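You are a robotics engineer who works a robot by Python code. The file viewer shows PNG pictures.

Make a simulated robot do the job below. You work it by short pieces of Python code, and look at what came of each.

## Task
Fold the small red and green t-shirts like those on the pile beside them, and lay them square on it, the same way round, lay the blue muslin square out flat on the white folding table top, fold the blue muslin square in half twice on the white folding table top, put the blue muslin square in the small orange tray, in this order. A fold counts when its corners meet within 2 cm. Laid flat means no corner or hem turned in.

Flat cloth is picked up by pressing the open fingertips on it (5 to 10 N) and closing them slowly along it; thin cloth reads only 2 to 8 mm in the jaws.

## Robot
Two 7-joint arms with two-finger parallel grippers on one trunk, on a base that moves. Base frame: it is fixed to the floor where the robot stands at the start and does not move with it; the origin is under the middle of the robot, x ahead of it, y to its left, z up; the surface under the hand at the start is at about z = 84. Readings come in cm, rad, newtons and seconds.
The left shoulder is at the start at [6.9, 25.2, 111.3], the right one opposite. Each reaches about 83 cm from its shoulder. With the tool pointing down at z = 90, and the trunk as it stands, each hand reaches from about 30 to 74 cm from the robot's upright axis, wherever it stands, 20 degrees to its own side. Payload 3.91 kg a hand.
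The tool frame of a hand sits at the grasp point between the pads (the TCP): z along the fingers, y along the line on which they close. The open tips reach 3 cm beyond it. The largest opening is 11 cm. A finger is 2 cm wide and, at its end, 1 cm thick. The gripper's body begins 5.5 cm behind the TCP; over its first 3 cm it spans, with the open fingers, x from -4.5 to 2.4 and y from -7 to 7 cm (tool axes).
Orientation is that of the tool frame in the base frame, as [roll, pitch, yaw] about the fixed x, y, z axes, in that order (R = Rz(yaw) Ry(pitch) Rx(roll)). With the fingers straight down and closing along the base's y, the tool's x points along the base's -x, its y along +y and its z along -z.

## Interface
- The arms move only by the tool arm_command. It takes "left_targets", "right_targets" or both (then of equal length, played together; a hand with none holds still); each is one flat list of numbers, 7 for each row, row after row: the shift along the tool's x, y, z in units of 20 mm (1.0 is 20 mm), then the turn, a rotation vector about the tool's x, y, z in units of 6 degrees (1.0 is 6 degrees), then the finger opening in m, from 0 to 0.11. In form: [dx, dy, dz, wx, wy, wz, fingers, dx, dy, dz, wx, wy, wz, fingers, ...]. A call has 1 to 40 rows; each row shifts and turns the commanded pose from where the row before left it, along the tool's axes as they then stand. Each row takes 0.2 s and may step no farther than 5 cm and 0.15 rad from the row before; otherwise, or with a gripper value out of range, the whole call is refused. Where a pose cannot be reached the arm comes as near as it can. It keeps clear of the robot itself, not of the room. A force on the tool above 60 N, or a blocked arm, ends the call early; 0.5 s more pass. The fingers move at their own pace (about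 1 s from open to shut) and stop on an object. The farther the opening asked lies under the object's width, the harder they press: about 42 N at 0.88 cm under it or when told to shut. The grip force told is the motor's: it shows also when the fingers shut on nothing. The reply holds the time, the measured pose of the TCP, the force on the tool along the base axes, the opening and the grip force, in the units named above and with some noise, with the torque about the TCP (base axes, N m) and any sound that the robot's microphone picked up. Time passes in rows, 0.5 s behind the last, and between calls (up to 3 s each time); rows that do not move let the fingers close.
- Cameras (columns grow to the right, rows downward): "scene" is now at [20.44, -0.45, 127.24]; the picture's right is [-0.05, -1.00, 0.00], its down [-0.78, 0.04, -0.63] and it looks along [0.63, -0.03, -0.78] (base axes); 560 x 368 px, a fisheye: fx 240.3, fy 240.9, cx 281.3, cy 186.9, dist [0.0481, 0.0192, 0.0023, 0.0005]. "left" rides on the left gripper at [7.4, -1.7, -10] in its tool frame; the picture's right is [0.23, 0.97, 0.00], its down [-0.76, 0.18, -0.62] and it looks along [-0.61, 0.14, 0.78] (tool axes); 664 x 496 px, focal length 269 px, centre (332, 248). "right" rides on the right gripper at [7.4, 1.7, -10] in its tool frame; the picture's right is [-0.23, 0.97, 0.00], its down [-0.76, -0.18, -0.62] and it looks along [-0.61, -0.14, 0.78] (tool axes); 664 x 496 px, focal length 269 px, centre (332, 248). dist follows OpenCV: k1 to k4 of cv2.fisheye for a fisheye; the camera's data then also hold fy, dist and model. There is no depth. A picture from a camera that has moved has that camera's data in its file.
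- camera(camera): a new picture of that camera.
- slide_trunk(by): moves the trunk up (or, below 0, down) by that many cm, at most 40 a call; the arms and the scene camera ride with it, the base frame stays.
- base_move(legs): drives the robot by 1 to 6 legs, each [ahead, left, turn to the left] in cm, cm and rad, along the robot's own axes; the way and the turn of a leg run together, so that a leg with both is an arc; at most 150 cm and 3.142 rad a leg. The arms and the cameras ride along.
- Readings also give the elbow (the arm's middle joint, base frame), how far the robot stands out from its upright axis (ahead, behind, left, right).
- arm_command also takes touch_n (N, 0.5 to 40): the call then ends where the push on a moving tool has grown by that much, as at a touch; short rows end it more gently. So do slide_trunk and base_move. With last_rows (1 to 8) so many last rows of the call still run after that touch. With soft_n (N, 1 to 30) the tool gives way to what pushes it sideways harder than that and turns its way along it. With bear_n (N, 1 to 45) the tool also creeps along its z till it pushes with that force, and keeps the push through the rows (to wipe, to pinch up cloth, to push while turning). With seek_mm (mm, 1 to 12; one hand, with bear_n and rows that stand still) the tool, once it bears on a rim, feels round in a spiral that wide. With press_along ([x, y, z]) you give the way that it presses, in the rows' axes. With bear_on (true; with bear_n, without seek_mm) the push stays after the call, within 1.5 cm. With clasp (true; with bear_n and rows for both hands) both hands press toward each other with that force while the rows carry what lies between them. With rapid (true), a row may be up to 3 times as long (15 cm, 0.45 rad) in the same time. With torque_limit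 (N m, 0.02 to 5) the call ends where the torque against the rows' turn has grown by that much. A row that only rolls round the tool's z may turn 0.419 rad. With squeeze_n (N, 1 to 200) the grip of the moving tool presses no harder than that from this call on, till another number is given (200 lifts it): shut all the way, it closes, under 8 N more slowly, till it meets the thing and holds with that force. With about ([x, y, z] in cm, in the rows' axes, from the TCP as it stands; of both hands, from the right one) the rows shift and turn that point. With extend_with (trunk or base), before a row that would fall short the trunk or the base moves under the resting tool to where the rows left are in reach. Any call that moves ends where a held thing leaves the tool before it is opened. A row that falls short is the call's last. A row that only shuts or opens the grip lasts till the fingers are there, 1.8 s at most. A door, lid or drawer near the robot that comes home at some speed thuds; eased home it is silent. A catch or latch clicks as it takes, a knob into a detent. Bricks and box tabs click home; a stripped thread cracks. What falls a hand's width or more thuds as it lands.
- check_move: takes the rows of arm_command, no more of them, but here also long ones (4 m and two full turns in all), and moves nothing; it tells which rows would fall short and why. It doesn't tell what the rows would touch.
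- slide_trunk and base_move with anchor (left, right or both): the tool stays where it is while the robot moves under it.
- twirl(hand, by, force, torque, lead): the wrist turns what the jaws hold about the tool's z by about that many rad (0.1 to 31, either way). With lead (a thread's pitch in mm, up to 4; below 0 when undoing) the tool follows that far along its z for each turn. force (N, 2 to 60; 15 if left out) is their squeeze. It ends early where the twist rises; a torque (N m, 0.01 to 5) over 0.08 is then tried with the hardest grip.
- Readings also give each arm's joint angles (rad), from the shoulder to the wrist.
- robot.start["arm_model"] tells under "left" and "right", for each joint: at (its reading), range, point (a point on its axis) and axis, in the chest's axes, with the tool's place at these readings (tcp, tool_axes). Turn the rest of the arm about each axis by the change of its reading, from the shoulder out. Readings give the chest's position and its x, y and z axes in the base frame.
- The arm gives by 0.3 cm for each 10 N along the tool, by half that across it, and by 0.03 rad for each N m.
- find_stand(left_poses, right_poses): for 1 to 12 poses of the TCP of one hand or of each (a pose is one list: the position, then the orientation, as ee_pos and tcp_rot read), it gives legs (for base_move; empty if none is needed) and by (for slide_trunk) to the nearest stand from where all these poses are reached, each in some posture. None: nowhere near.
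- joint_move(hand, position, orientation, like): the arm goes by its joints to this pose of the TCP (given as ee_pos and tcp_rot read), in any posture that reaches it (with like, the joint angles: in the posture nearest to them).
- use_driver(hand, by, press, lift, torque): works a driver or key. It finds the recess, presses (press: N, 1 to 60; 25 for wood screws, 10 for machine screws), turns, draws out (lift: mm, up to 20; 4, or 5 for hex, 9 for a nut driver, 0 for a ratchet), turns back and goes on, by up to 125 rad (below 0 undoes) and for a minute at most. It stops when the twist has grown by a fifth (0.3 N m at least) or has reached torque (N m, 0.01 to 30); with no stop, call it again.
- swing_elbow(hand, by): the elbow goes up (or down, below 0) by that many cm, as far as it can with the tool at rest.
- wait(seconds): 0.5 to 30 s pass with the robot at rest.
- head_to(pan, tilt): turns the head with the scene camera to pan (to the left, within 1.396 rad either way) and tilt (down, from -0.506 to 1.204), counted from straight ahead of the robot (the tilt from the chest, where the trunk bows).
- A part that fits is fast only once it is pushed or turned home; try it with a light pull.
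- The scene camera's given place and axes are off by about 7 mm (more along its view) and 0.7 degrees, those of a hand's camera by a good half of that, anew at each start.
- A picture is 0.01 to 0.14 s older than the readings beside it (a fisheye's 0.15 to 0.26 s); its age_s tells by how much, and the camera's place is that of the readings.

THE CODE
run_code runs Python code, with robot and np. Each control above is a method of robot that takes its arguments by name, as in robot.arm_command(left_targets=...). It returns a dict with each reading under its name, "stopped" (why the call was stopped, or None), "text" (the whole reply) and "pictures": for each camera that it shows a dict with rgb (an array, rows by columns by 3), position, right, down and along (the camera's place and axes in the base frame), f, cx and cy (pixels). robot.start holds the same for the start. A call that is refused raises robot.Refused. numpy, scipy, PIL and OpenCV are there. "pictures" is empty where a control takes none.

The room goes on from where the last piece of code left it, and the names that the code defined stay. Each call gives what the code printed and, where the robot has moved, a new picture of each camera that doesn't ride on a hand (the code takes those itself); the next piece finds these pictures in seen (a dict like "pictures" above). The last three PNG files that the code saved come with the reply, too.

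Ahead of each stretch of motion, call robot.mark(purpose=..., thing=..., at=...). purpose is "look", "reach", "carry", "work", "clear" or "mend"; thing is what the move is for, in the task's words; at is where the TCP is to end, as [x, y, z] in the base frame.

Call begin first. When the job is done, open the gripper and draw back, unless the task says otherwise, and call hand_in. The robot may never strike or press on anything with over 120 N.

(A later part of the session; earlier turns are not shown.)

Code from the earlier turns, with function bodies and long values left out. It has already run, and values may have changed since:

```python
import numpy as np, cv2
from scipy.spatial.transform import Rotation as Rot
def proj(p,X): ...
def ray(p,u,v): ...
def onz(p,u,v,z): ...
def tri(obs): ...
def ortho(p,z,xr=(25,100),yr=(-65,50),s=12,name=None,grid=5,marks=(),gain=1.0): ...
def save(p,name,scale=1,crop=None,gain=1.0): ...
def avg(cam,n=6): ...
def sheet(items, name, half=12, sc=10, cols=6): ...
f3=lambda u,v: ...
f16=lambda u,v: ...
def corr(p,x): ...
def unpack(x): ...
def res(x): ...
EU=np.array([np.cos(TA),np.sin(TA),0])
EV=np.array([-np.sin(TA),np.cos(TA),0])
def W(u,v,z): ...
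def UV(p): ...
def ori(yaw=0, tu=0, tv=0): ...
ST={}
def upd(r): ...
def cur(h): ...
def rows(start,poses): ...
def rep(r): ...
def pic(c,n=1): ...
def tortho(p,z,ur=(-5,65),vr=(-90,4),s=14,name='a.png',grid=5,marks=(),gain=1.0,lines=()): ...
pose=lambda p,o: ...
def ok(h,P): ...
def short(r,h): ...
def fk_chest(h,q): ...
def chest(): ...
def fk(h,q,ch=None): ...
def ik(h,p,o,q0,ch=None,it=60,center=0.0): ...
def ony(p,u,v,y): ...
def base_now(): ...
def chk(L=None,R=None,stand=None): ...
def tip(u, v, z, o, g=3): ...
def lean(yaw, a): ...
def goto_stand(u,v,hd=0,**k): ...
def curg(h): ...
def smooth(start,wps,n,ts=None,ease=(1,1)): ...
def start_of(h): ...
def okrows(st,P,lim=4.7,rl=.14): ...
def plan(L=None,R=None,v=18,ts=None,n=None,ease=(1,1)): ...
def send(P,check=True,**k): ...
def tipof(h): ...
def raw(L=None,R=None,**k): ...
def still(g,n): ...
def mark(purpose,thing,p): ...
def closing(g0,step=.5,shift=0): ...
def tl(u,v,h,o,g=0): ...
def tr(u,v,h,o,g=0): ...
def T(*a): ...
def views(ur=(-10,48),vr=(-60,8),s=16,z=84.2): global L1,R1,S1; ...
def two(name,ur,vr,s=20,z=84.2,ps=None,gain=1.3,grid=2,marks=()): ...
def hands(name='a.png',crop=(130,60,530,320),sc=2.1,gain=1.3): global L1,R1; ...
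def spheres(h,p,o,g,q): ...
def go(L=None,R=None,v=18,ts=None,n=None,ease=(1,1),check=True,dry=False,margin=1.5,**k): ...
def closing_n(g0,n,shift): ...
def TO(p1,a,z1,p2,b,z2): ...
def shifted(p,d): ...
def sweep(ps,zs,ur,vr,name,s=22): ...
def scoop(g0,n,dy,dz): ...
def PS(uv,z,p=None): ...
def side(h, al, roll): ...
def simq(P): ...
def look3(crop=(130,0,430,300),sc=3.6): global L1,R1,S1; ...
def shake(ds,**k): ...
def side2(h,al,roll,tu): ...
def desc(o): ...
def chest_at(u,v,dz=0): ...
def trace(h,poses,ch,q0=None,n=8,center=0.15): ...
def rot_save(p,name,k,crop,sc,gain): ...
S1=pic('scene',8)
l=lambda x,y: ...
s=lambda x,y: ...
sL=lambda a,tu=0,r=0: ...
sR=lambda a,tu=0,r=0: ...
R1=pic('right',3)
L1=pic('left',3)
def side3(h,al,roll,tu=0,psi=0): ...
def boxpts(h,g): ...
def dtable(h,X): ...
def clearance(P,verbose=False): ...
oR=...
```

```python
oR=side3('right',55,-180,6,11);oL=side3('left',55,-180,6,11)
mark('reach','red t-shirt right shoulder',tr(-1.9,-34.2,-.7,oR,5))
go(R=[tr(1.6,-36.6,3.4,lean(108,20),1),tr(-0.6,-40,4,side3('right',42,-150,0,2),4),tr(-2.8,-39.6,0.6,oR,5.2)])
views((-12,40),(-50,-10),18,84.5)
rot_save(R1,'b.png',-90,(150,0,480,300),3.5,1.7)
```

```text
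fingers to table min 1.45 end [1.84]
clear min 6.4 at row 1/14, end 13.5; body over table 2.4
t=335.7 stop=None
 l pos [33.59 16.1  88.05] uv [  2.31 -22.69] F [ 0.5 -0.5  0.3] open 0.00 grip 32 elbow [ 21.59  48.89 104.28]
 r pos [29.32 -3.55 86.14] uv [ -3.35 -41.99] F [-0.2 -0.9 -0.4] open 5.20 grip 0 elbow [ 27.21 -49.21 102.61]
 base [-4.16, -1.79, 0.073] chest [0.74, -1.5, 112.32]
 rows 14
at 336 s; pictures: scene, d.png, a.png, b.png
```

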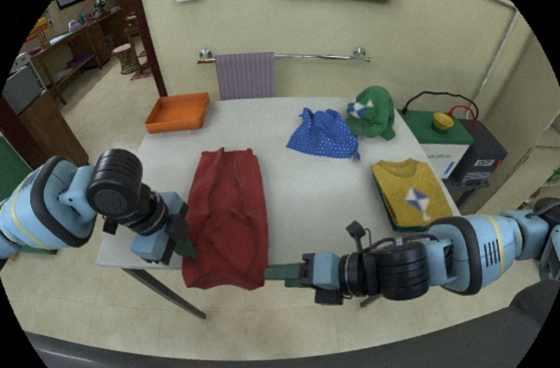

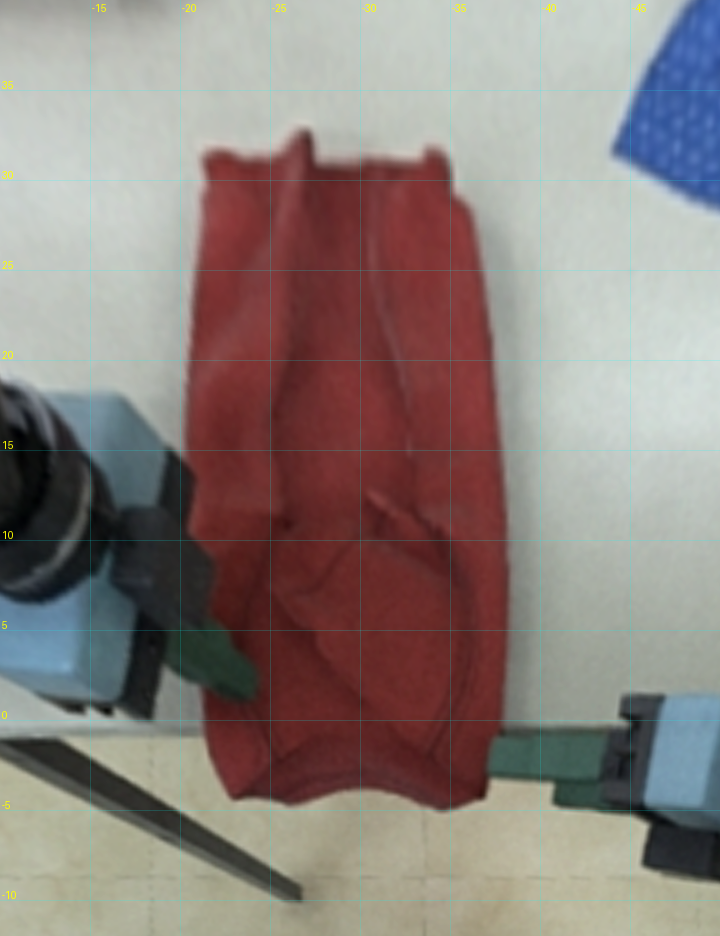

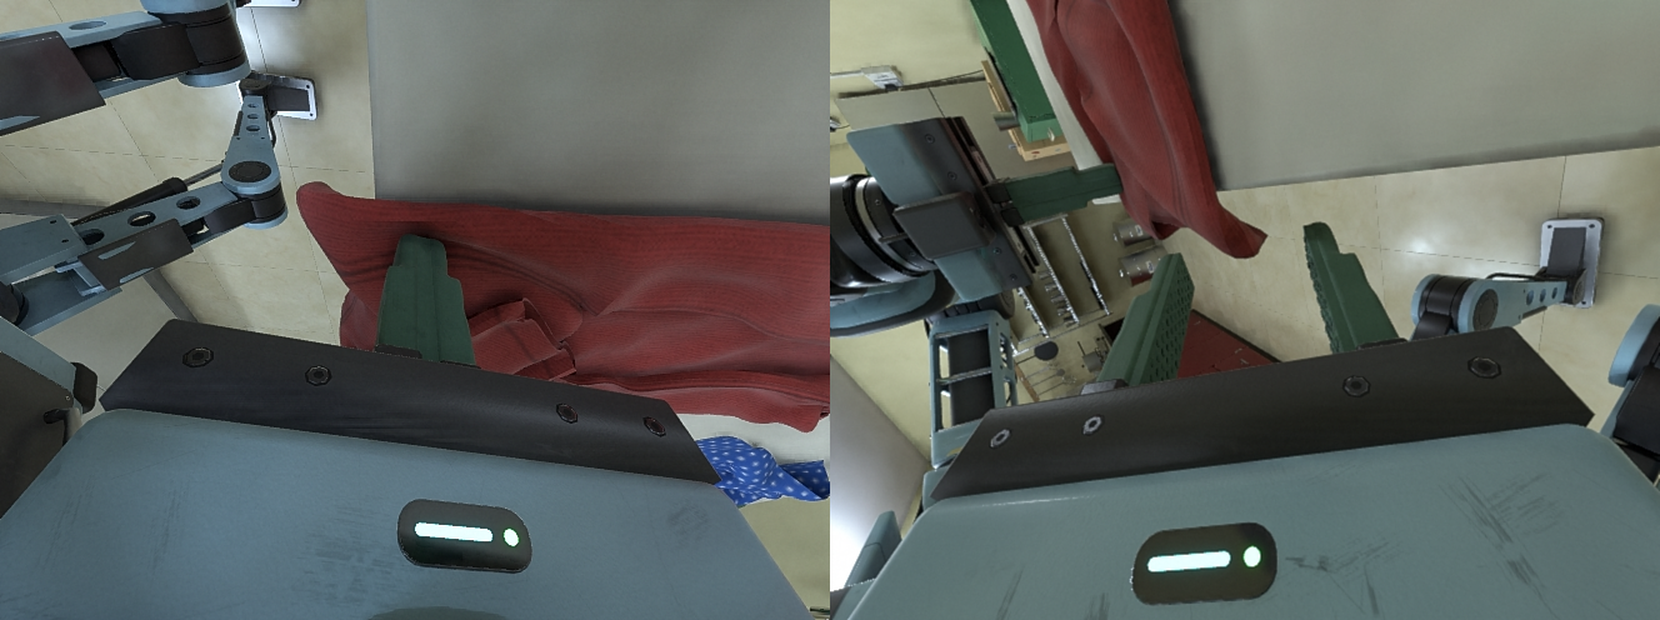

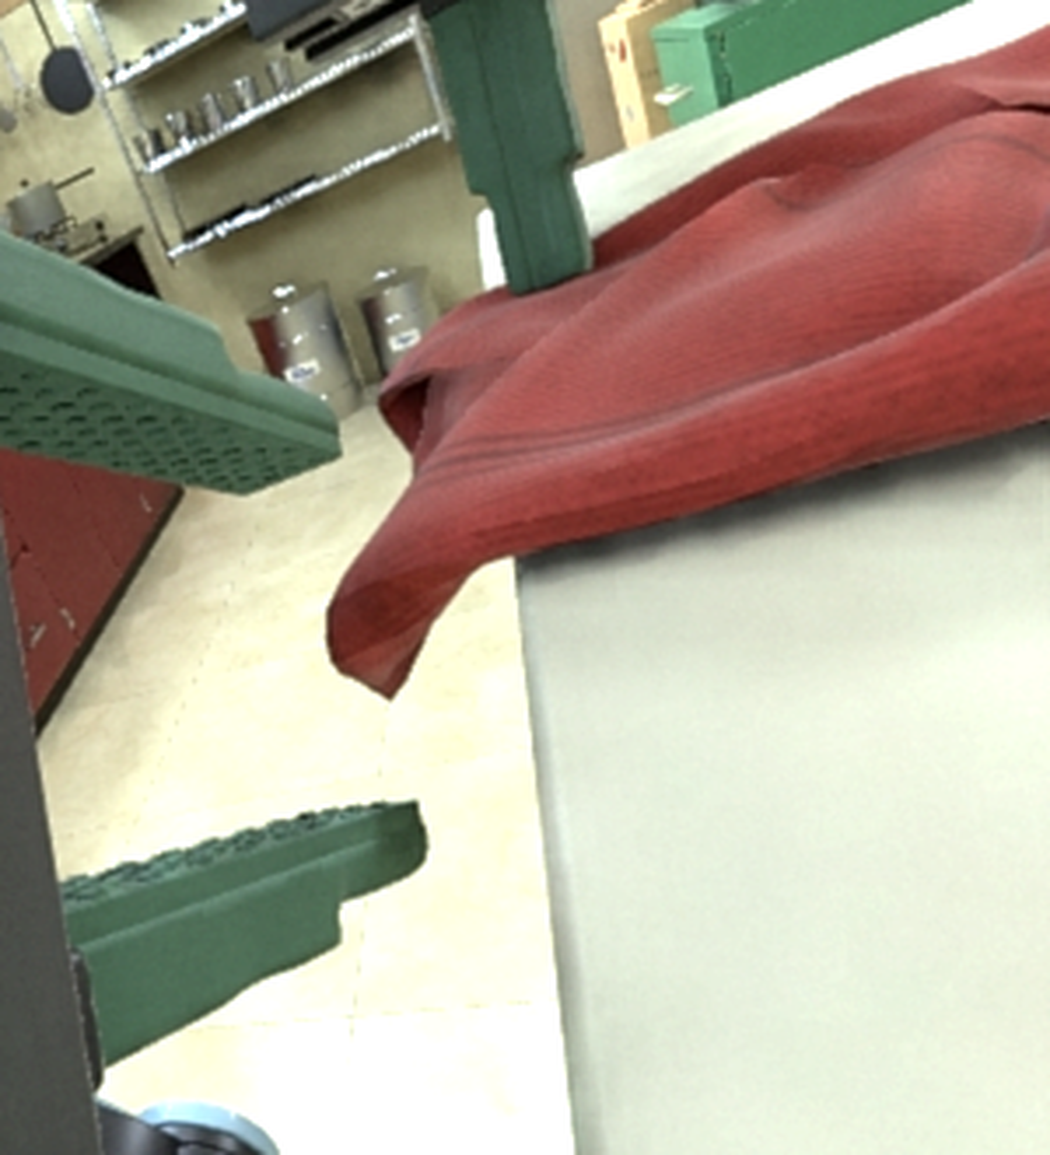

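```python
def onv(p,x,y,v):
    d=ray(p,x,y);o=np.asarray(p['position']);t=(v-UV(o)[1])/(d@EV);X=o+d*t;return np.round(np.r_[UV(X),X[2]-83.7],2)
r=lambda x,y:(R1,150+y/3.5,300-x/3.5)
for q in[(390,698),(328,640),(470,572),(512,555),(412,480)]:
    print(q,[onv(*r(*q),v) for v in(-37.6,-36.6,-35)])
print([onv(*r(415,470),v) for v in(-34,-33)])
```

```text
(390, 698) [array([ -2.57, -37.6 ,  -2.23]), array([ -2.86, -36.6 ,  -2.88]), array([ -3.33, -35.  ,  -3.91])]
(328, 640) [array([ -3.21, -37.6 ,  -0.69]), array([ -3.54, -36.6 ,  -1.23]), array([ -4.08, -35.  ,  -2.1 ])]
(470, 572) [array([ -0.42, -37.6 ,  -0.14]), array([ -0.57, -36.6 ,  -0.65]), array([ -0.8 , -35.  ,  -1.46])]
(512, 555) [array([  0.3 , -37.6 ,  -0.05]), array([  0.2 , -36.6 ,  -0.55]), array([  0.05, -35.  ,  -1.35])]
(412, 480) [array([ -0.78, -37.6 ,   1.76]), array([ -0.95, -36.6 ,   1.39]), array([ -1.23, -35.  ,   0.78])]
[array([ -1.28, -34.  ,   0.59]), array([ -1.44, -33.  ,   0.22])]
at 336 s; pictures: none, as the robot has not moved
```

```python
go(R=[tr(-2.7,-38.4,-0.8,oR,6.6),tr(-2.2,-35.6,-0.8,oR,6.6),tr(-1.85,-33.9,-0.9,oR,6.0)],ts=[1.2,2.2,3],n=7)
raw(R=[[0,0,0,0,0,0,g/100] for g in(4.5,3,1.8,.9,0,0)][:5]+still(0,1))
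views((-12,40),(-50,-10),18,84.5)
```

```text
fingers to table min 0.90 end [0.9]
clear min 7.5 at row 7/7, end 7.5; body over table 1.4
t=337.6 stop=None
 l pos [33.59 16.1  88.05] uv [  2.31 -22.69] F [ 0.1 -0.3  0.4] open 0.00 grip 33 elbow [ 21.62  48.91 104.19]
 r pos [29.76  2.15 84.58] uv [ -2.51 -36.33] F [-0.1 -0.8 -0.1] open 6.10 grip 0 elbow [ 30.5  -43.59  99.4 ]
 base [-4.16, -1.79, 0.073] chest [0.79, -1.5, 112.14]
 rows 7
t=339.9 stop=None
 l pos [33.56 16.09 88.05] uv [  2.27 -22.7 ] F [ 0.  -0.7  0.4] open 0.00 grip 33 elbow [ 21.62  48.91 104.19]
 r pos [29.68  2.18 84.62] uv [ -2.58 -36.3 ] F [-2.6 -0.2  1.4] open 0.40 grip 39 elbow [ 30.49 -43.6   99.29]
 base [-4.16, -1.79, 0.073] chest [0.76, -1.5, 112.14]
 tips [  2.17 -23.42  85.14] [ -1.94 -33.9   82.93]
at 340 s; pictures: scene, d.png, a.png
```

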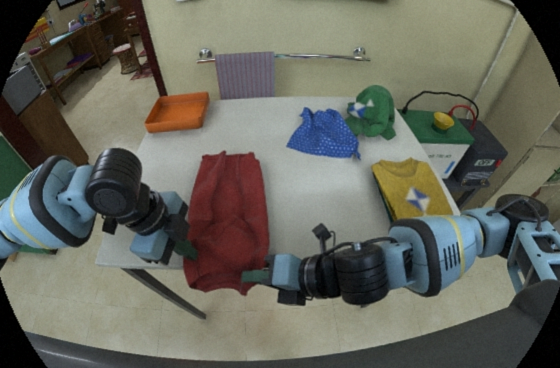

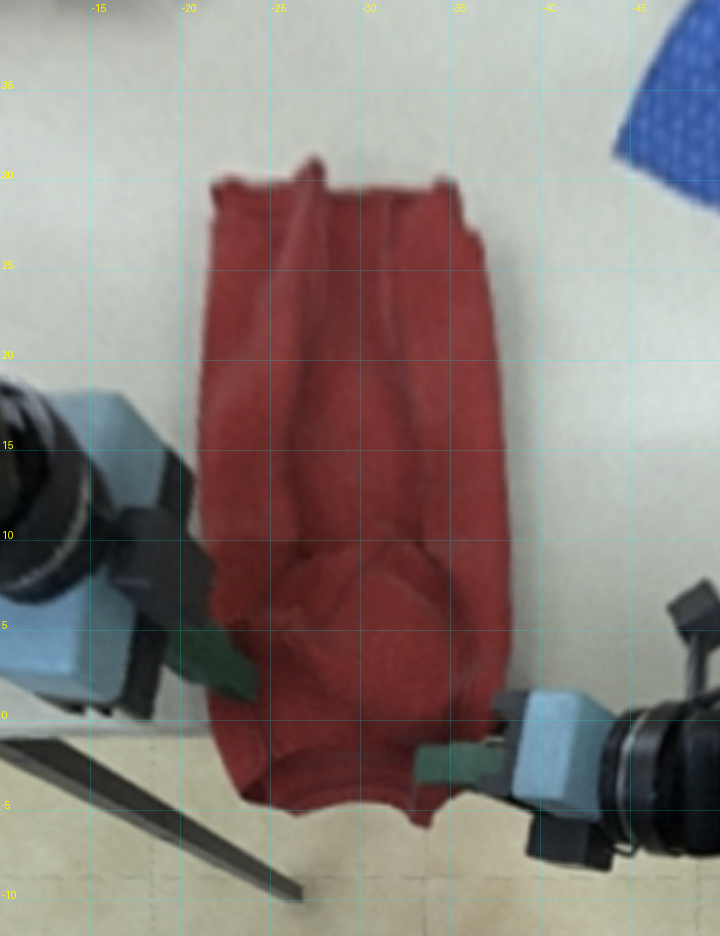

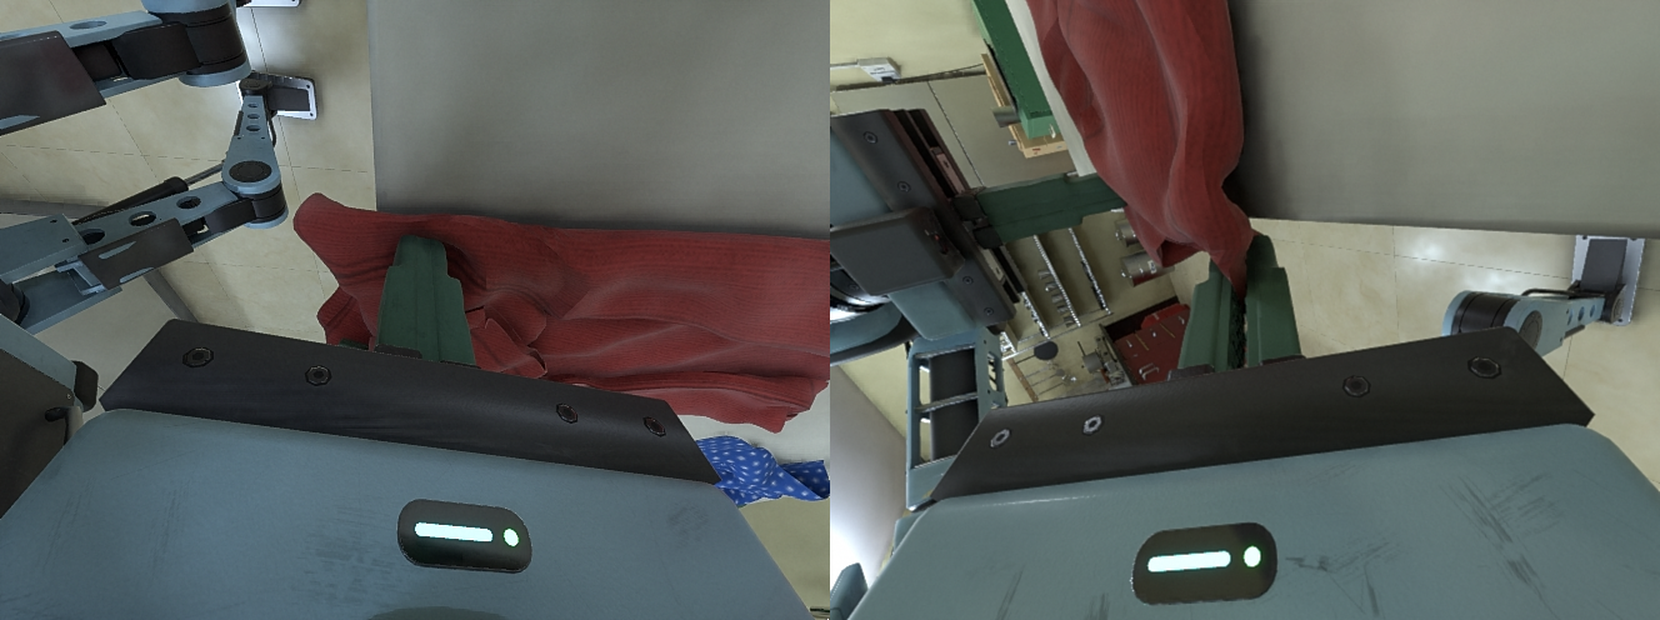

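```python
mark('reach','red t-shirt left shoulder',tl(-1.6,-25.2,0,oL,0))
go(L=[tl(2.2,-22.4,3.4,lean(-108,20),1),tl(-0.2,-18.6,4,side3('left',42,-150,0,2),5),tl(-2.5,-19.2,-0.6,oL,7.2)],
   R=[tr(-2,-34.1,0.0,oR,0),tr(-2,-34.2,0.4,oR,0),tr(-2,-34.2,0.4,oR,0)],ts=[1,2.2,3.3])
views((-12,40),(-50,-10),18,84.5)
rot_save(L1,'b.png',90,(180,0,510,300),3.5,1.7)
```

```text
fingers to table min 0.75 end [1.92 1.  ]
clear min 9.5 at row 1/19, end 11.3; body over table 1.5
t=344.1 stop=None
 l pos [27.77 21.63 85.6 ] uv [ -3.11 -16.76] F [ 0.6 -1.  -0.4] open 7.05 grip 0 elbow [  2.51  56.9  107.6 ]
 r pos [29.66  1.9  85.84] uv [ -2.62 -36.58] F [-0.1 -0.6 -0.5] open 0.38 grip 39 elbow [ 30.79 -43.81 100.18]
 base [-4.16, -1.79, 0.073] chest [0.78, -1.5, 112.14]
 rows 19
at 344 s; pictures: scene, d.png, a.png, b.png
```

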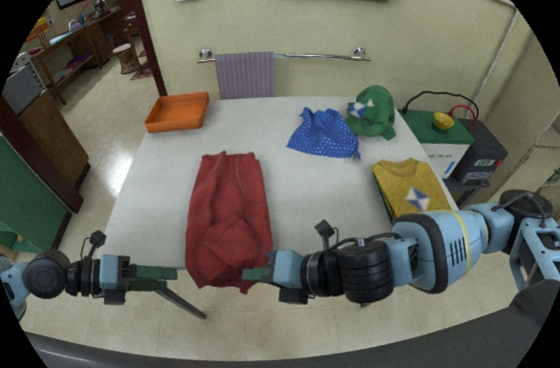

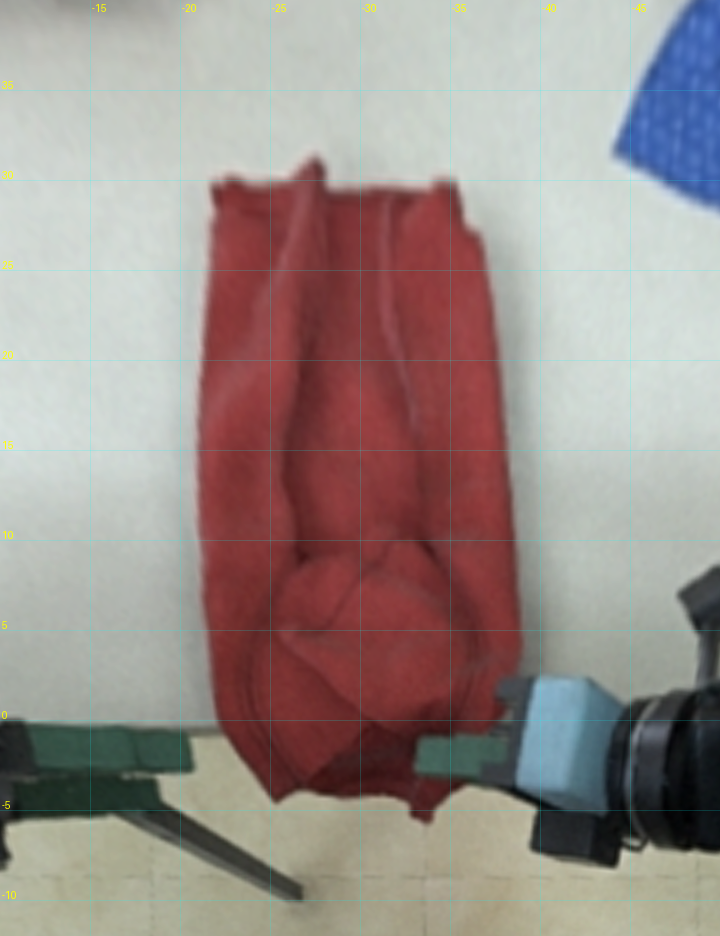

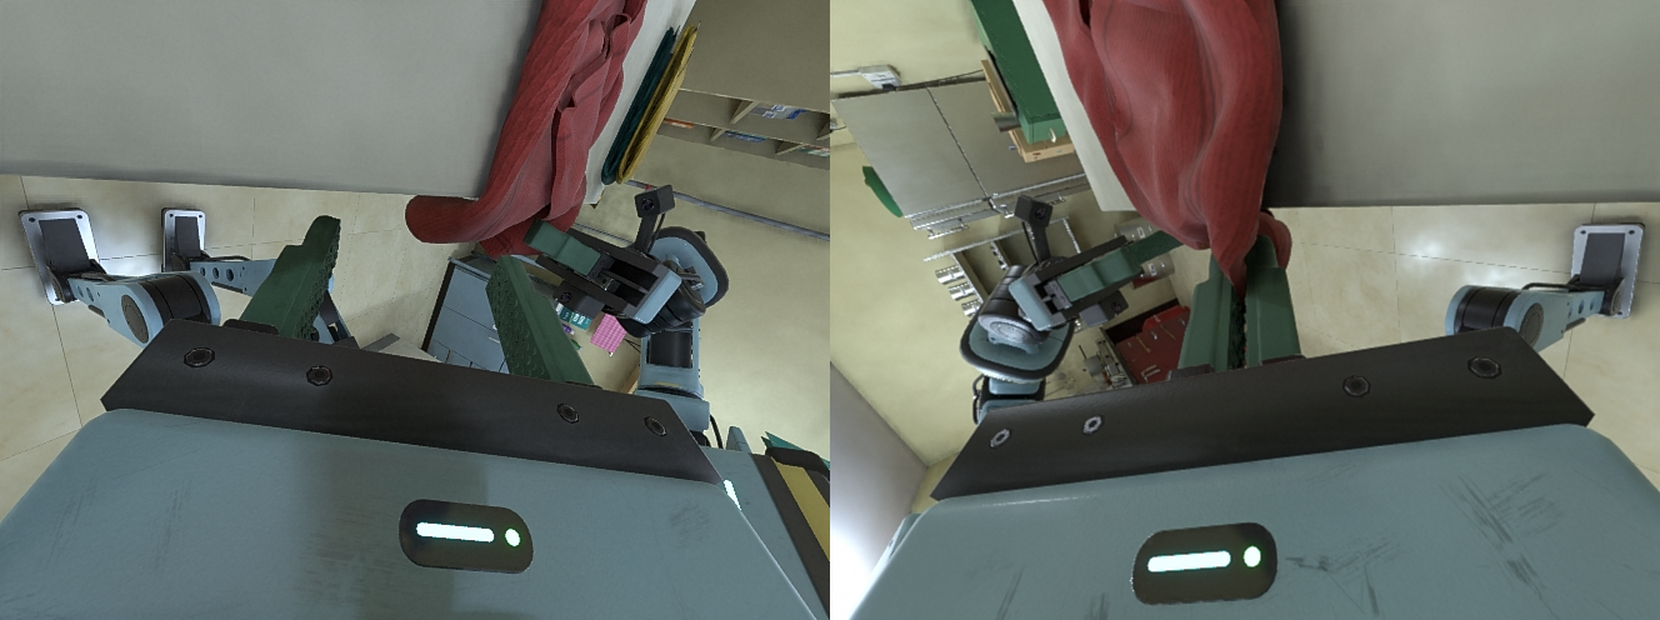

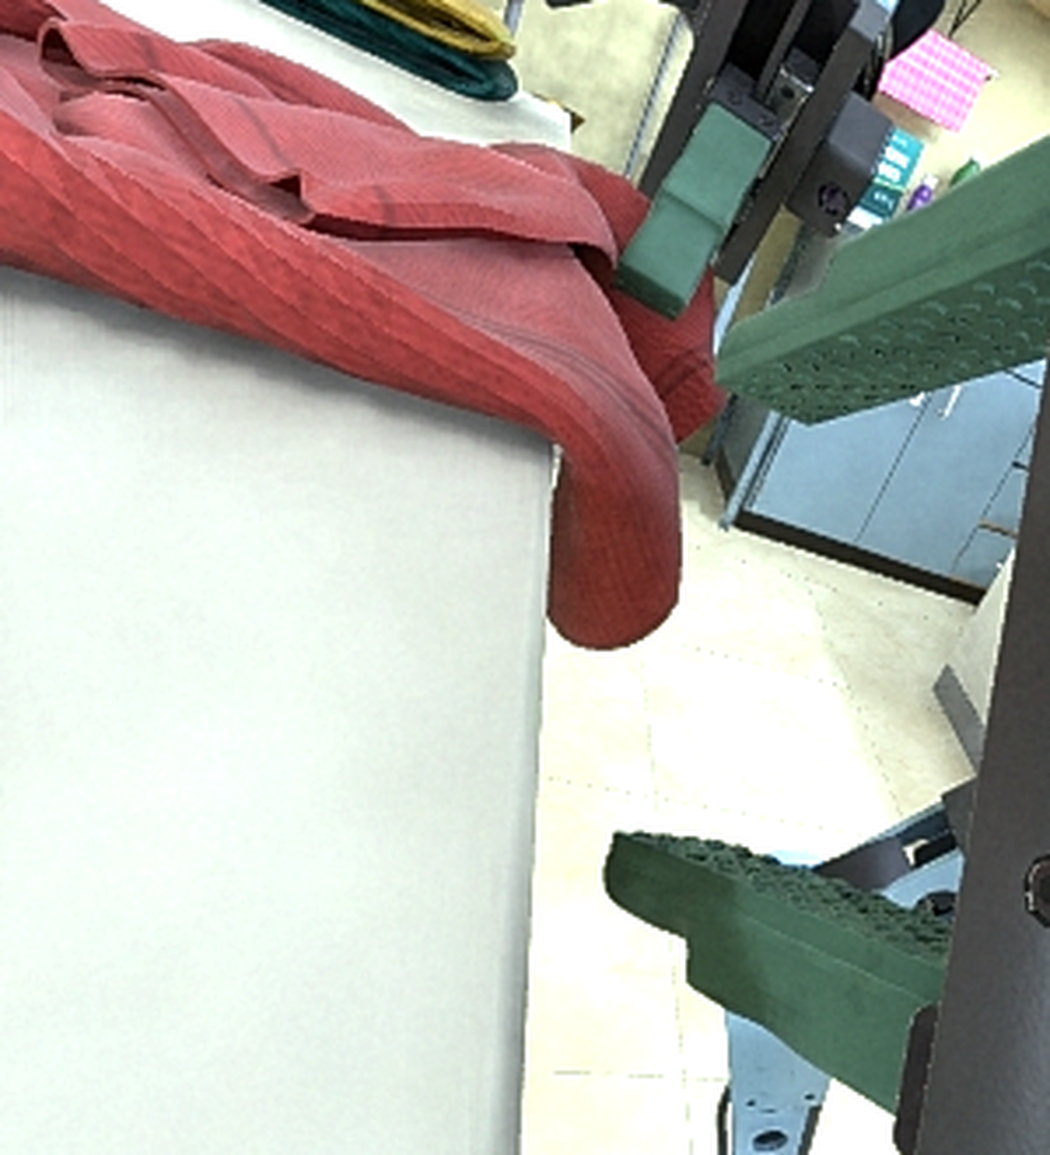

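```python
mark('mend','red t-shirt left shoulder, hanging too steeply',tl(4.6,-25,2.1,oL,2))
go(L=[tl(-1.2,-20.5,4.2,oL,4),tl(1.6,-24.3,4.0,oL,2.2),tl(1.9,-25,2.05,oL,2),tl(3.3,-24.9,2.05,oL,2),tl(4.7,-24.8,2.05,oL,2),tl(4.3,-23.6,4.6,oL,2.6),tl(-1,-20.2,4.6,oL,5),tl(-2.4,-19.4,0,oL,6.6)],
   R=[tr(-2,-34.2,0.8,oR,0),tr(-2,-34.2,1.6,oR,0),tr(-1.9,-34.2,1.8,oR,0),tr(-0.7,-34.1,1.8,oR,0),tr(0.5,-34,1.8,oR,0),tr(0.5,-34,1.8,oR,0),tr(0.5,-34,1.8,oR,0),tr(0.5,-34,1.8,oR,0)],
   ts=[1,2,2.8,3.5,4.2,4.9,6,7],n=22)
views((-12,40),(-50,-10),18,84.5)
rot_save(L1,'b.png',90,(180,0,510,300),3.5,1.7)
```

```text
fingers to table min 0.42 end [1.81 1.08]
clear min 7.7 at row 9/22, end 11.2; body over table 1.1
t=349.1 stop=None
 l pos [27.86 21.35 86.25] uv [ -3.04 -17.05] F [ 0.6 -0.9 -0.6] open 6.70 grip 0 elbow [  2.6   56.91 107.7 ]
 r pos [32.12  2.26 87.41] uv [ -0.14 -36.39] F [-0.3 -0.9 -0.2] open 0.38 grip 39 elbow [ 31.69 -43.49 102.5 ]
 base [-4.16, -1.79, 0.073] chest [0.78, -1.5, 112.18]
 rows 22
at 349 s; pictures: scene, d.png, a.png, b.png
```

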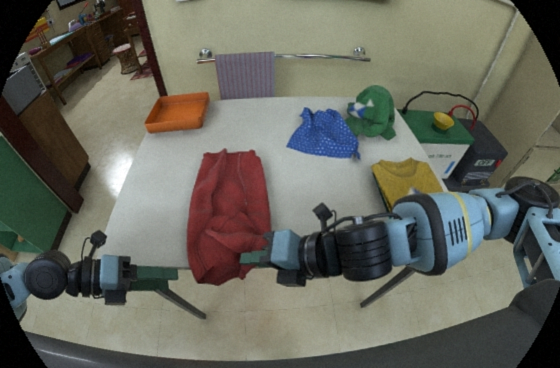

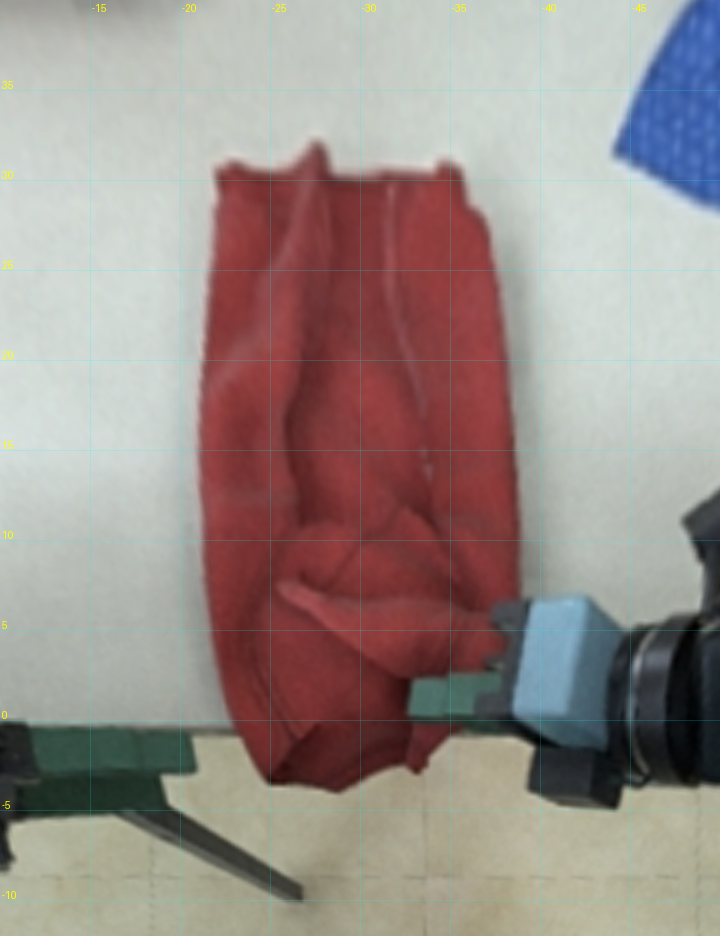

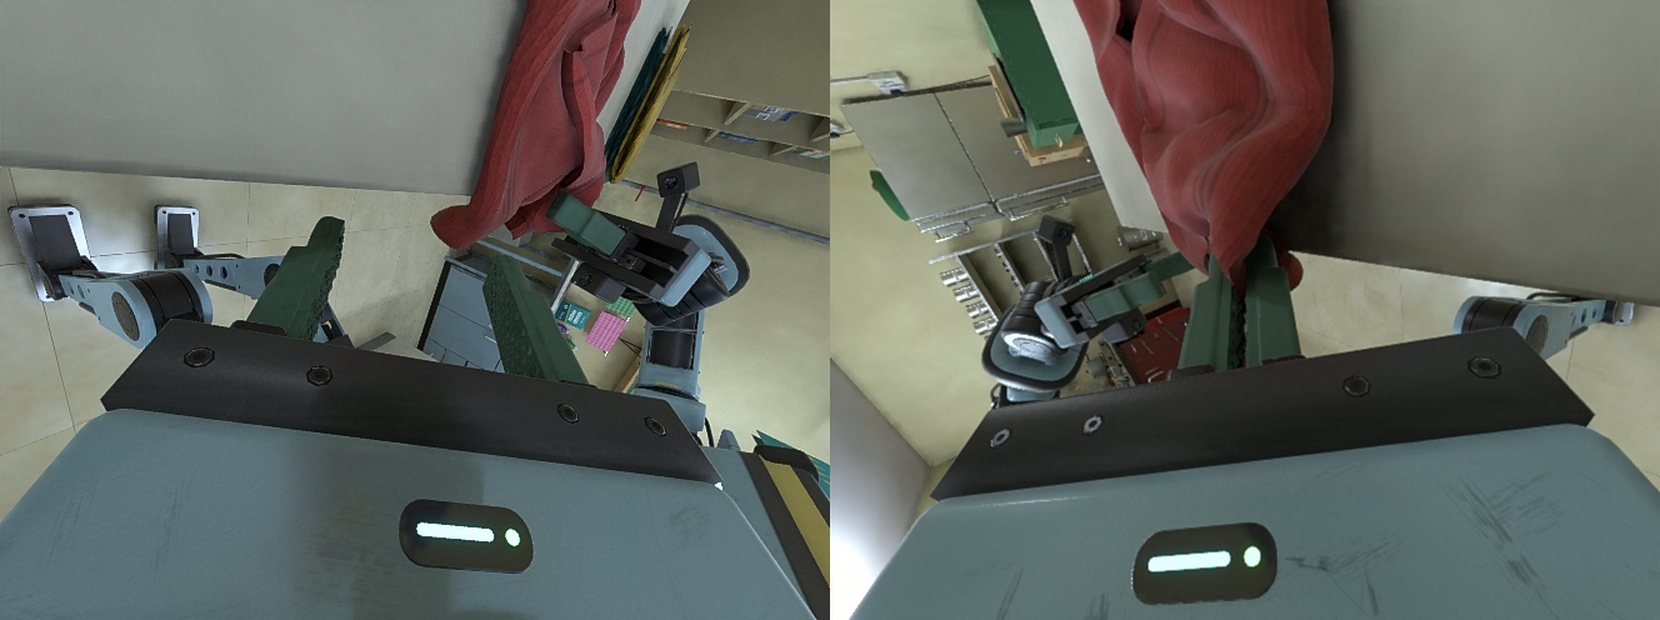

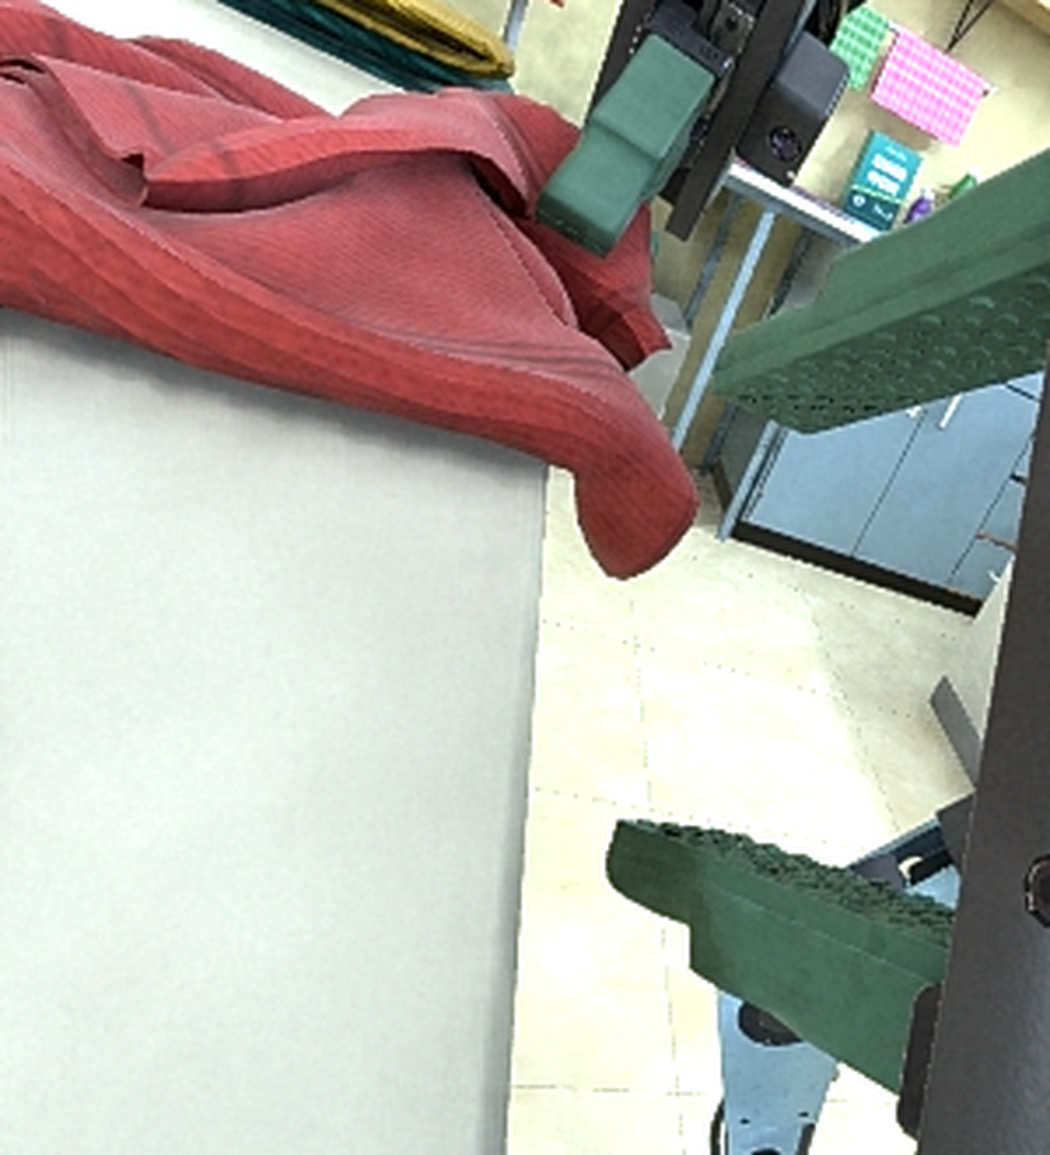

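```python
l=lambda x,y:(L1,510-y/3.5,x/3.5)
for q in[(622,578),(695,510),(575,470),(547,463),(630,372)]:
    print(q,[onv(*l(*q),v)-[0,0,.7] for v in(-22.5,-23.5,-24.5,-26)])
print(T(l(695,510),(S1,199,283)))
```

```text
(622, 578) [array([ -1.5 , -22.5 ,  -1.06]), array([ -1.69, -23.5 ,  -1.57]), array([ -1.89, -24.5 ,  -2.07]), array([ -2.19, -26.  ,  -2.83])]
(695, 510) [array([ -2.26, -22.5 ,   0.69]), array([ -2.5 , -23.5 ,   0.29]), array([ -2.75, -24.5 ,  -0.1 ]), array([ -3.12, -26.  ,  -0.7 ])]
(575, 470) [array([ -0.07, -22.5 ,   0.69]), array([ -0.18, -23.5 ,   0.29]), array([ -0.28, -24.5 ,  -0.11]), array([ -0.44, -26.  ,  -0.7 ])]
(547, 463) [array([  0.4 , -22.5 ,   0.64]), array([  0.32, -23.5 ,   0.25]), array([  0.24, -24.5 ,  -0.15]), array([  0.12, -26.  ,  -0.75])]
(630, 372) [array([ -0.36, -22.5 ,   2.65]), array([ -0.49, -23.5 ,   2.38]), array([ -0.61, -24.5 ,   2.11]), array([ -0.8, -26. ,   1.7])]
(array([ -3.17, -25.13,  83.97]), array([0.27, 0.27]))
at 349 s; pictures: none, as the robot has not moved
```

```python
mark('reach','red t-shirt left shoulder',tl(-1.55,-27.2,0.2,oL,0))
go(L=[tl(-2.1,-23,-0.4,oL,6.6),tl(-1.55,-27.0,-0.4,oL,6.4),tl(-1.5,-27.3,-0.1,oL,3),tl(-1.5,-27.3,0.2,oL,0)],ts=[1,2.2,3.4,4.6],n=11)
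raw(L=still(0,2))
views((-12,40),(-50,-10),18,84.5)
```

```text
fingers to table min 0.84 end [0.85]
clear min 3.8 at row 6/11, end 5.2; body over table 1.5
t=351.7 stop=None
 l pos [29.31 13.56 86.39] uv [ -2.14 -24.92] F [ 0.4 -1.1 -0.7] open 0.40 grip 28 elbow [  9.01  54.79 101.8 ]
 r pos [32.11  2.25 87.4 ] uv [ -0.15 -36.4 ] F [-0.4 -0.7 -0.5] open 0.38 grip 38 elbow [ 31.69 -43.51 102.4 ]
 base [-4.16, -1.79, 0.073] chest [0.78, -1.5, 112.18]
 rows 11
t=352.2 stop=None
 l pos [29.32 13.57 86.38] uv [ -2.13 -24.91] F [ 0.4 -1.  -0.7] open 0.40 grip 27 elbow [  9.01  54.79 101.8 ]
 r pos [32.11  2.25 87.41] uv [ -0.15 -36.4 ] F [-0.6 -0.7 -0.3] open 0.38 grip 39 elbow [ 31.69 -43.51 102.4 ]
 base [-4.16, -1.79, 0.073] chest [0.78, -1.5, 112.18]
 tips [ -1.49 -27.29  84.67] [  0.5  -34.03  85.69]
at 352 s; pictures: scene, d.png, a.png
```

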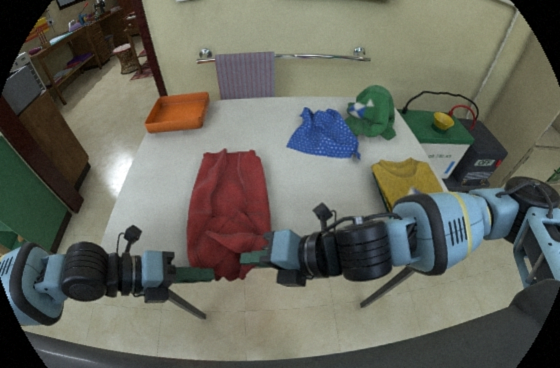

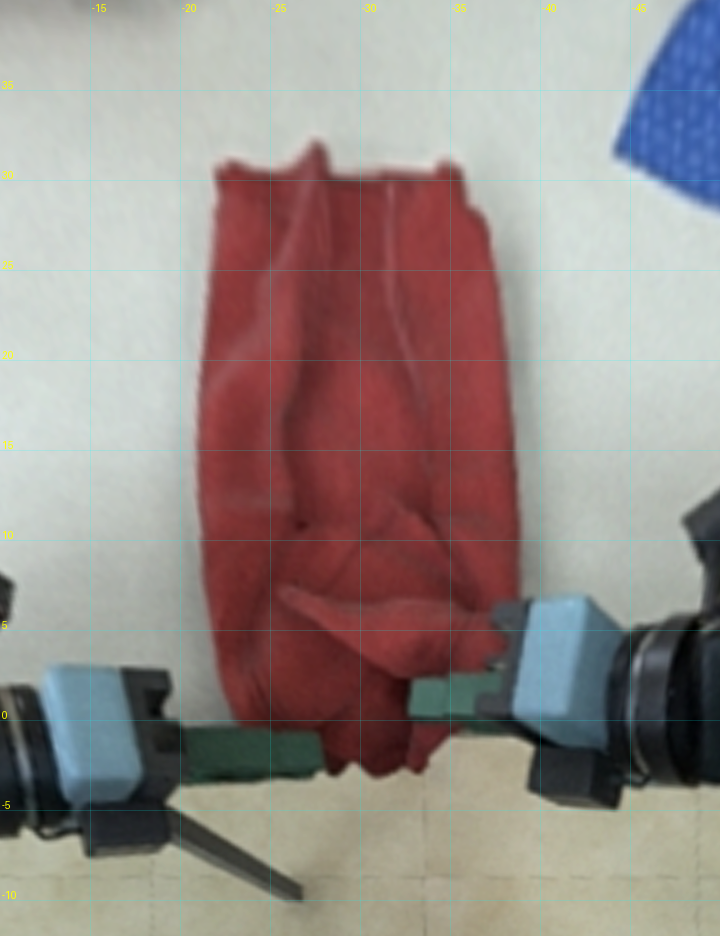

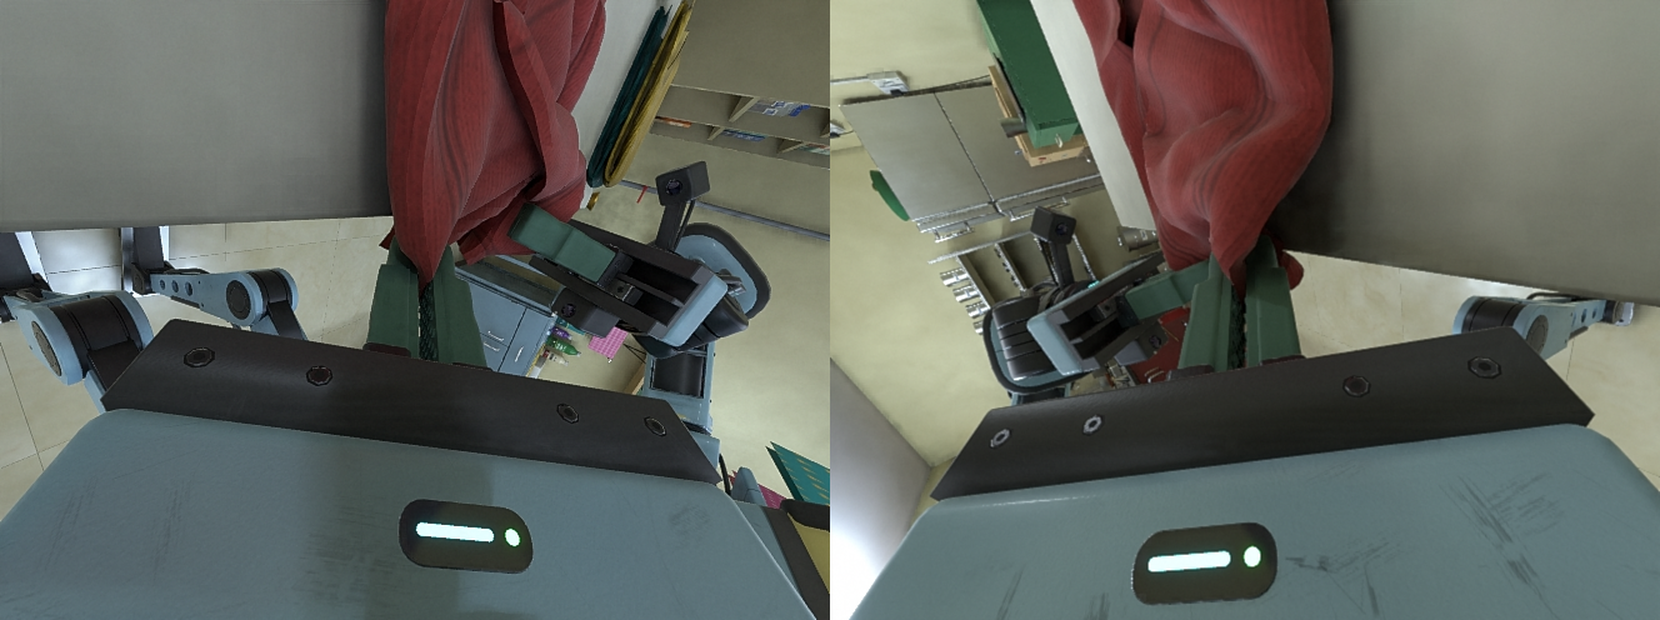

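```python
mark('work','red t-shirt half fold, collar over hem',tl(29.2,-24.6,3,side('left',55,0),0))
go(L=[tl(-1.8,-25.4,2.6,side3('left',58,-176,3,6)),tl(-0.6,-24.7,6.5,side('left',66,-158)),tl(3,-24.6,11.2,side('left',74,-132)),tl(10,-24.6,14.6,side('left',80,-100))],
   R=[tr(-2,-34.8,3.0,side3('right',58,-176,3,6)),tr(-1.1,-35.2,6.5,side('right',66,-158)),tr(2.5,-35.2,11.2,side('right',74,-132)),tr(9.5,-35.2,14.6,side('right',80,-100))],ts=[1,2,3.1,4.5],ease=(1,0))
views((-12,40),(-50,-10),18,84.5)
S1=pic('scene',6);save(S1,'c.png',8,(160,135,300,250),1.4)
```

```text
fingers to table min 0.89 end [13.56 13.56]
clear min 5.5 at row 1/15, end 10.0; body over table 1.3
t=355.8 stop=None
 l pos [41.14 17.65 99.57] uv [  9.95 -21.68] F [ 0.1 -2.1 -0.5] open 0.38 grip 26 elbow [ 13.9   53.21 102.7 ]
 r pos [41.79  1.25 98.88] uv [  9.43 -38.09] F [-0.1 -0.2 -0.3] open 0.35 grip 38 elbow [ 33.32 -40.62 120.02]
 base [-4.16, -1.79, 0.073] chest [0.71, -1.49, 112.25]
 rows 15
at 357 s; pictures: scene, d.png, a.png, c.png
```

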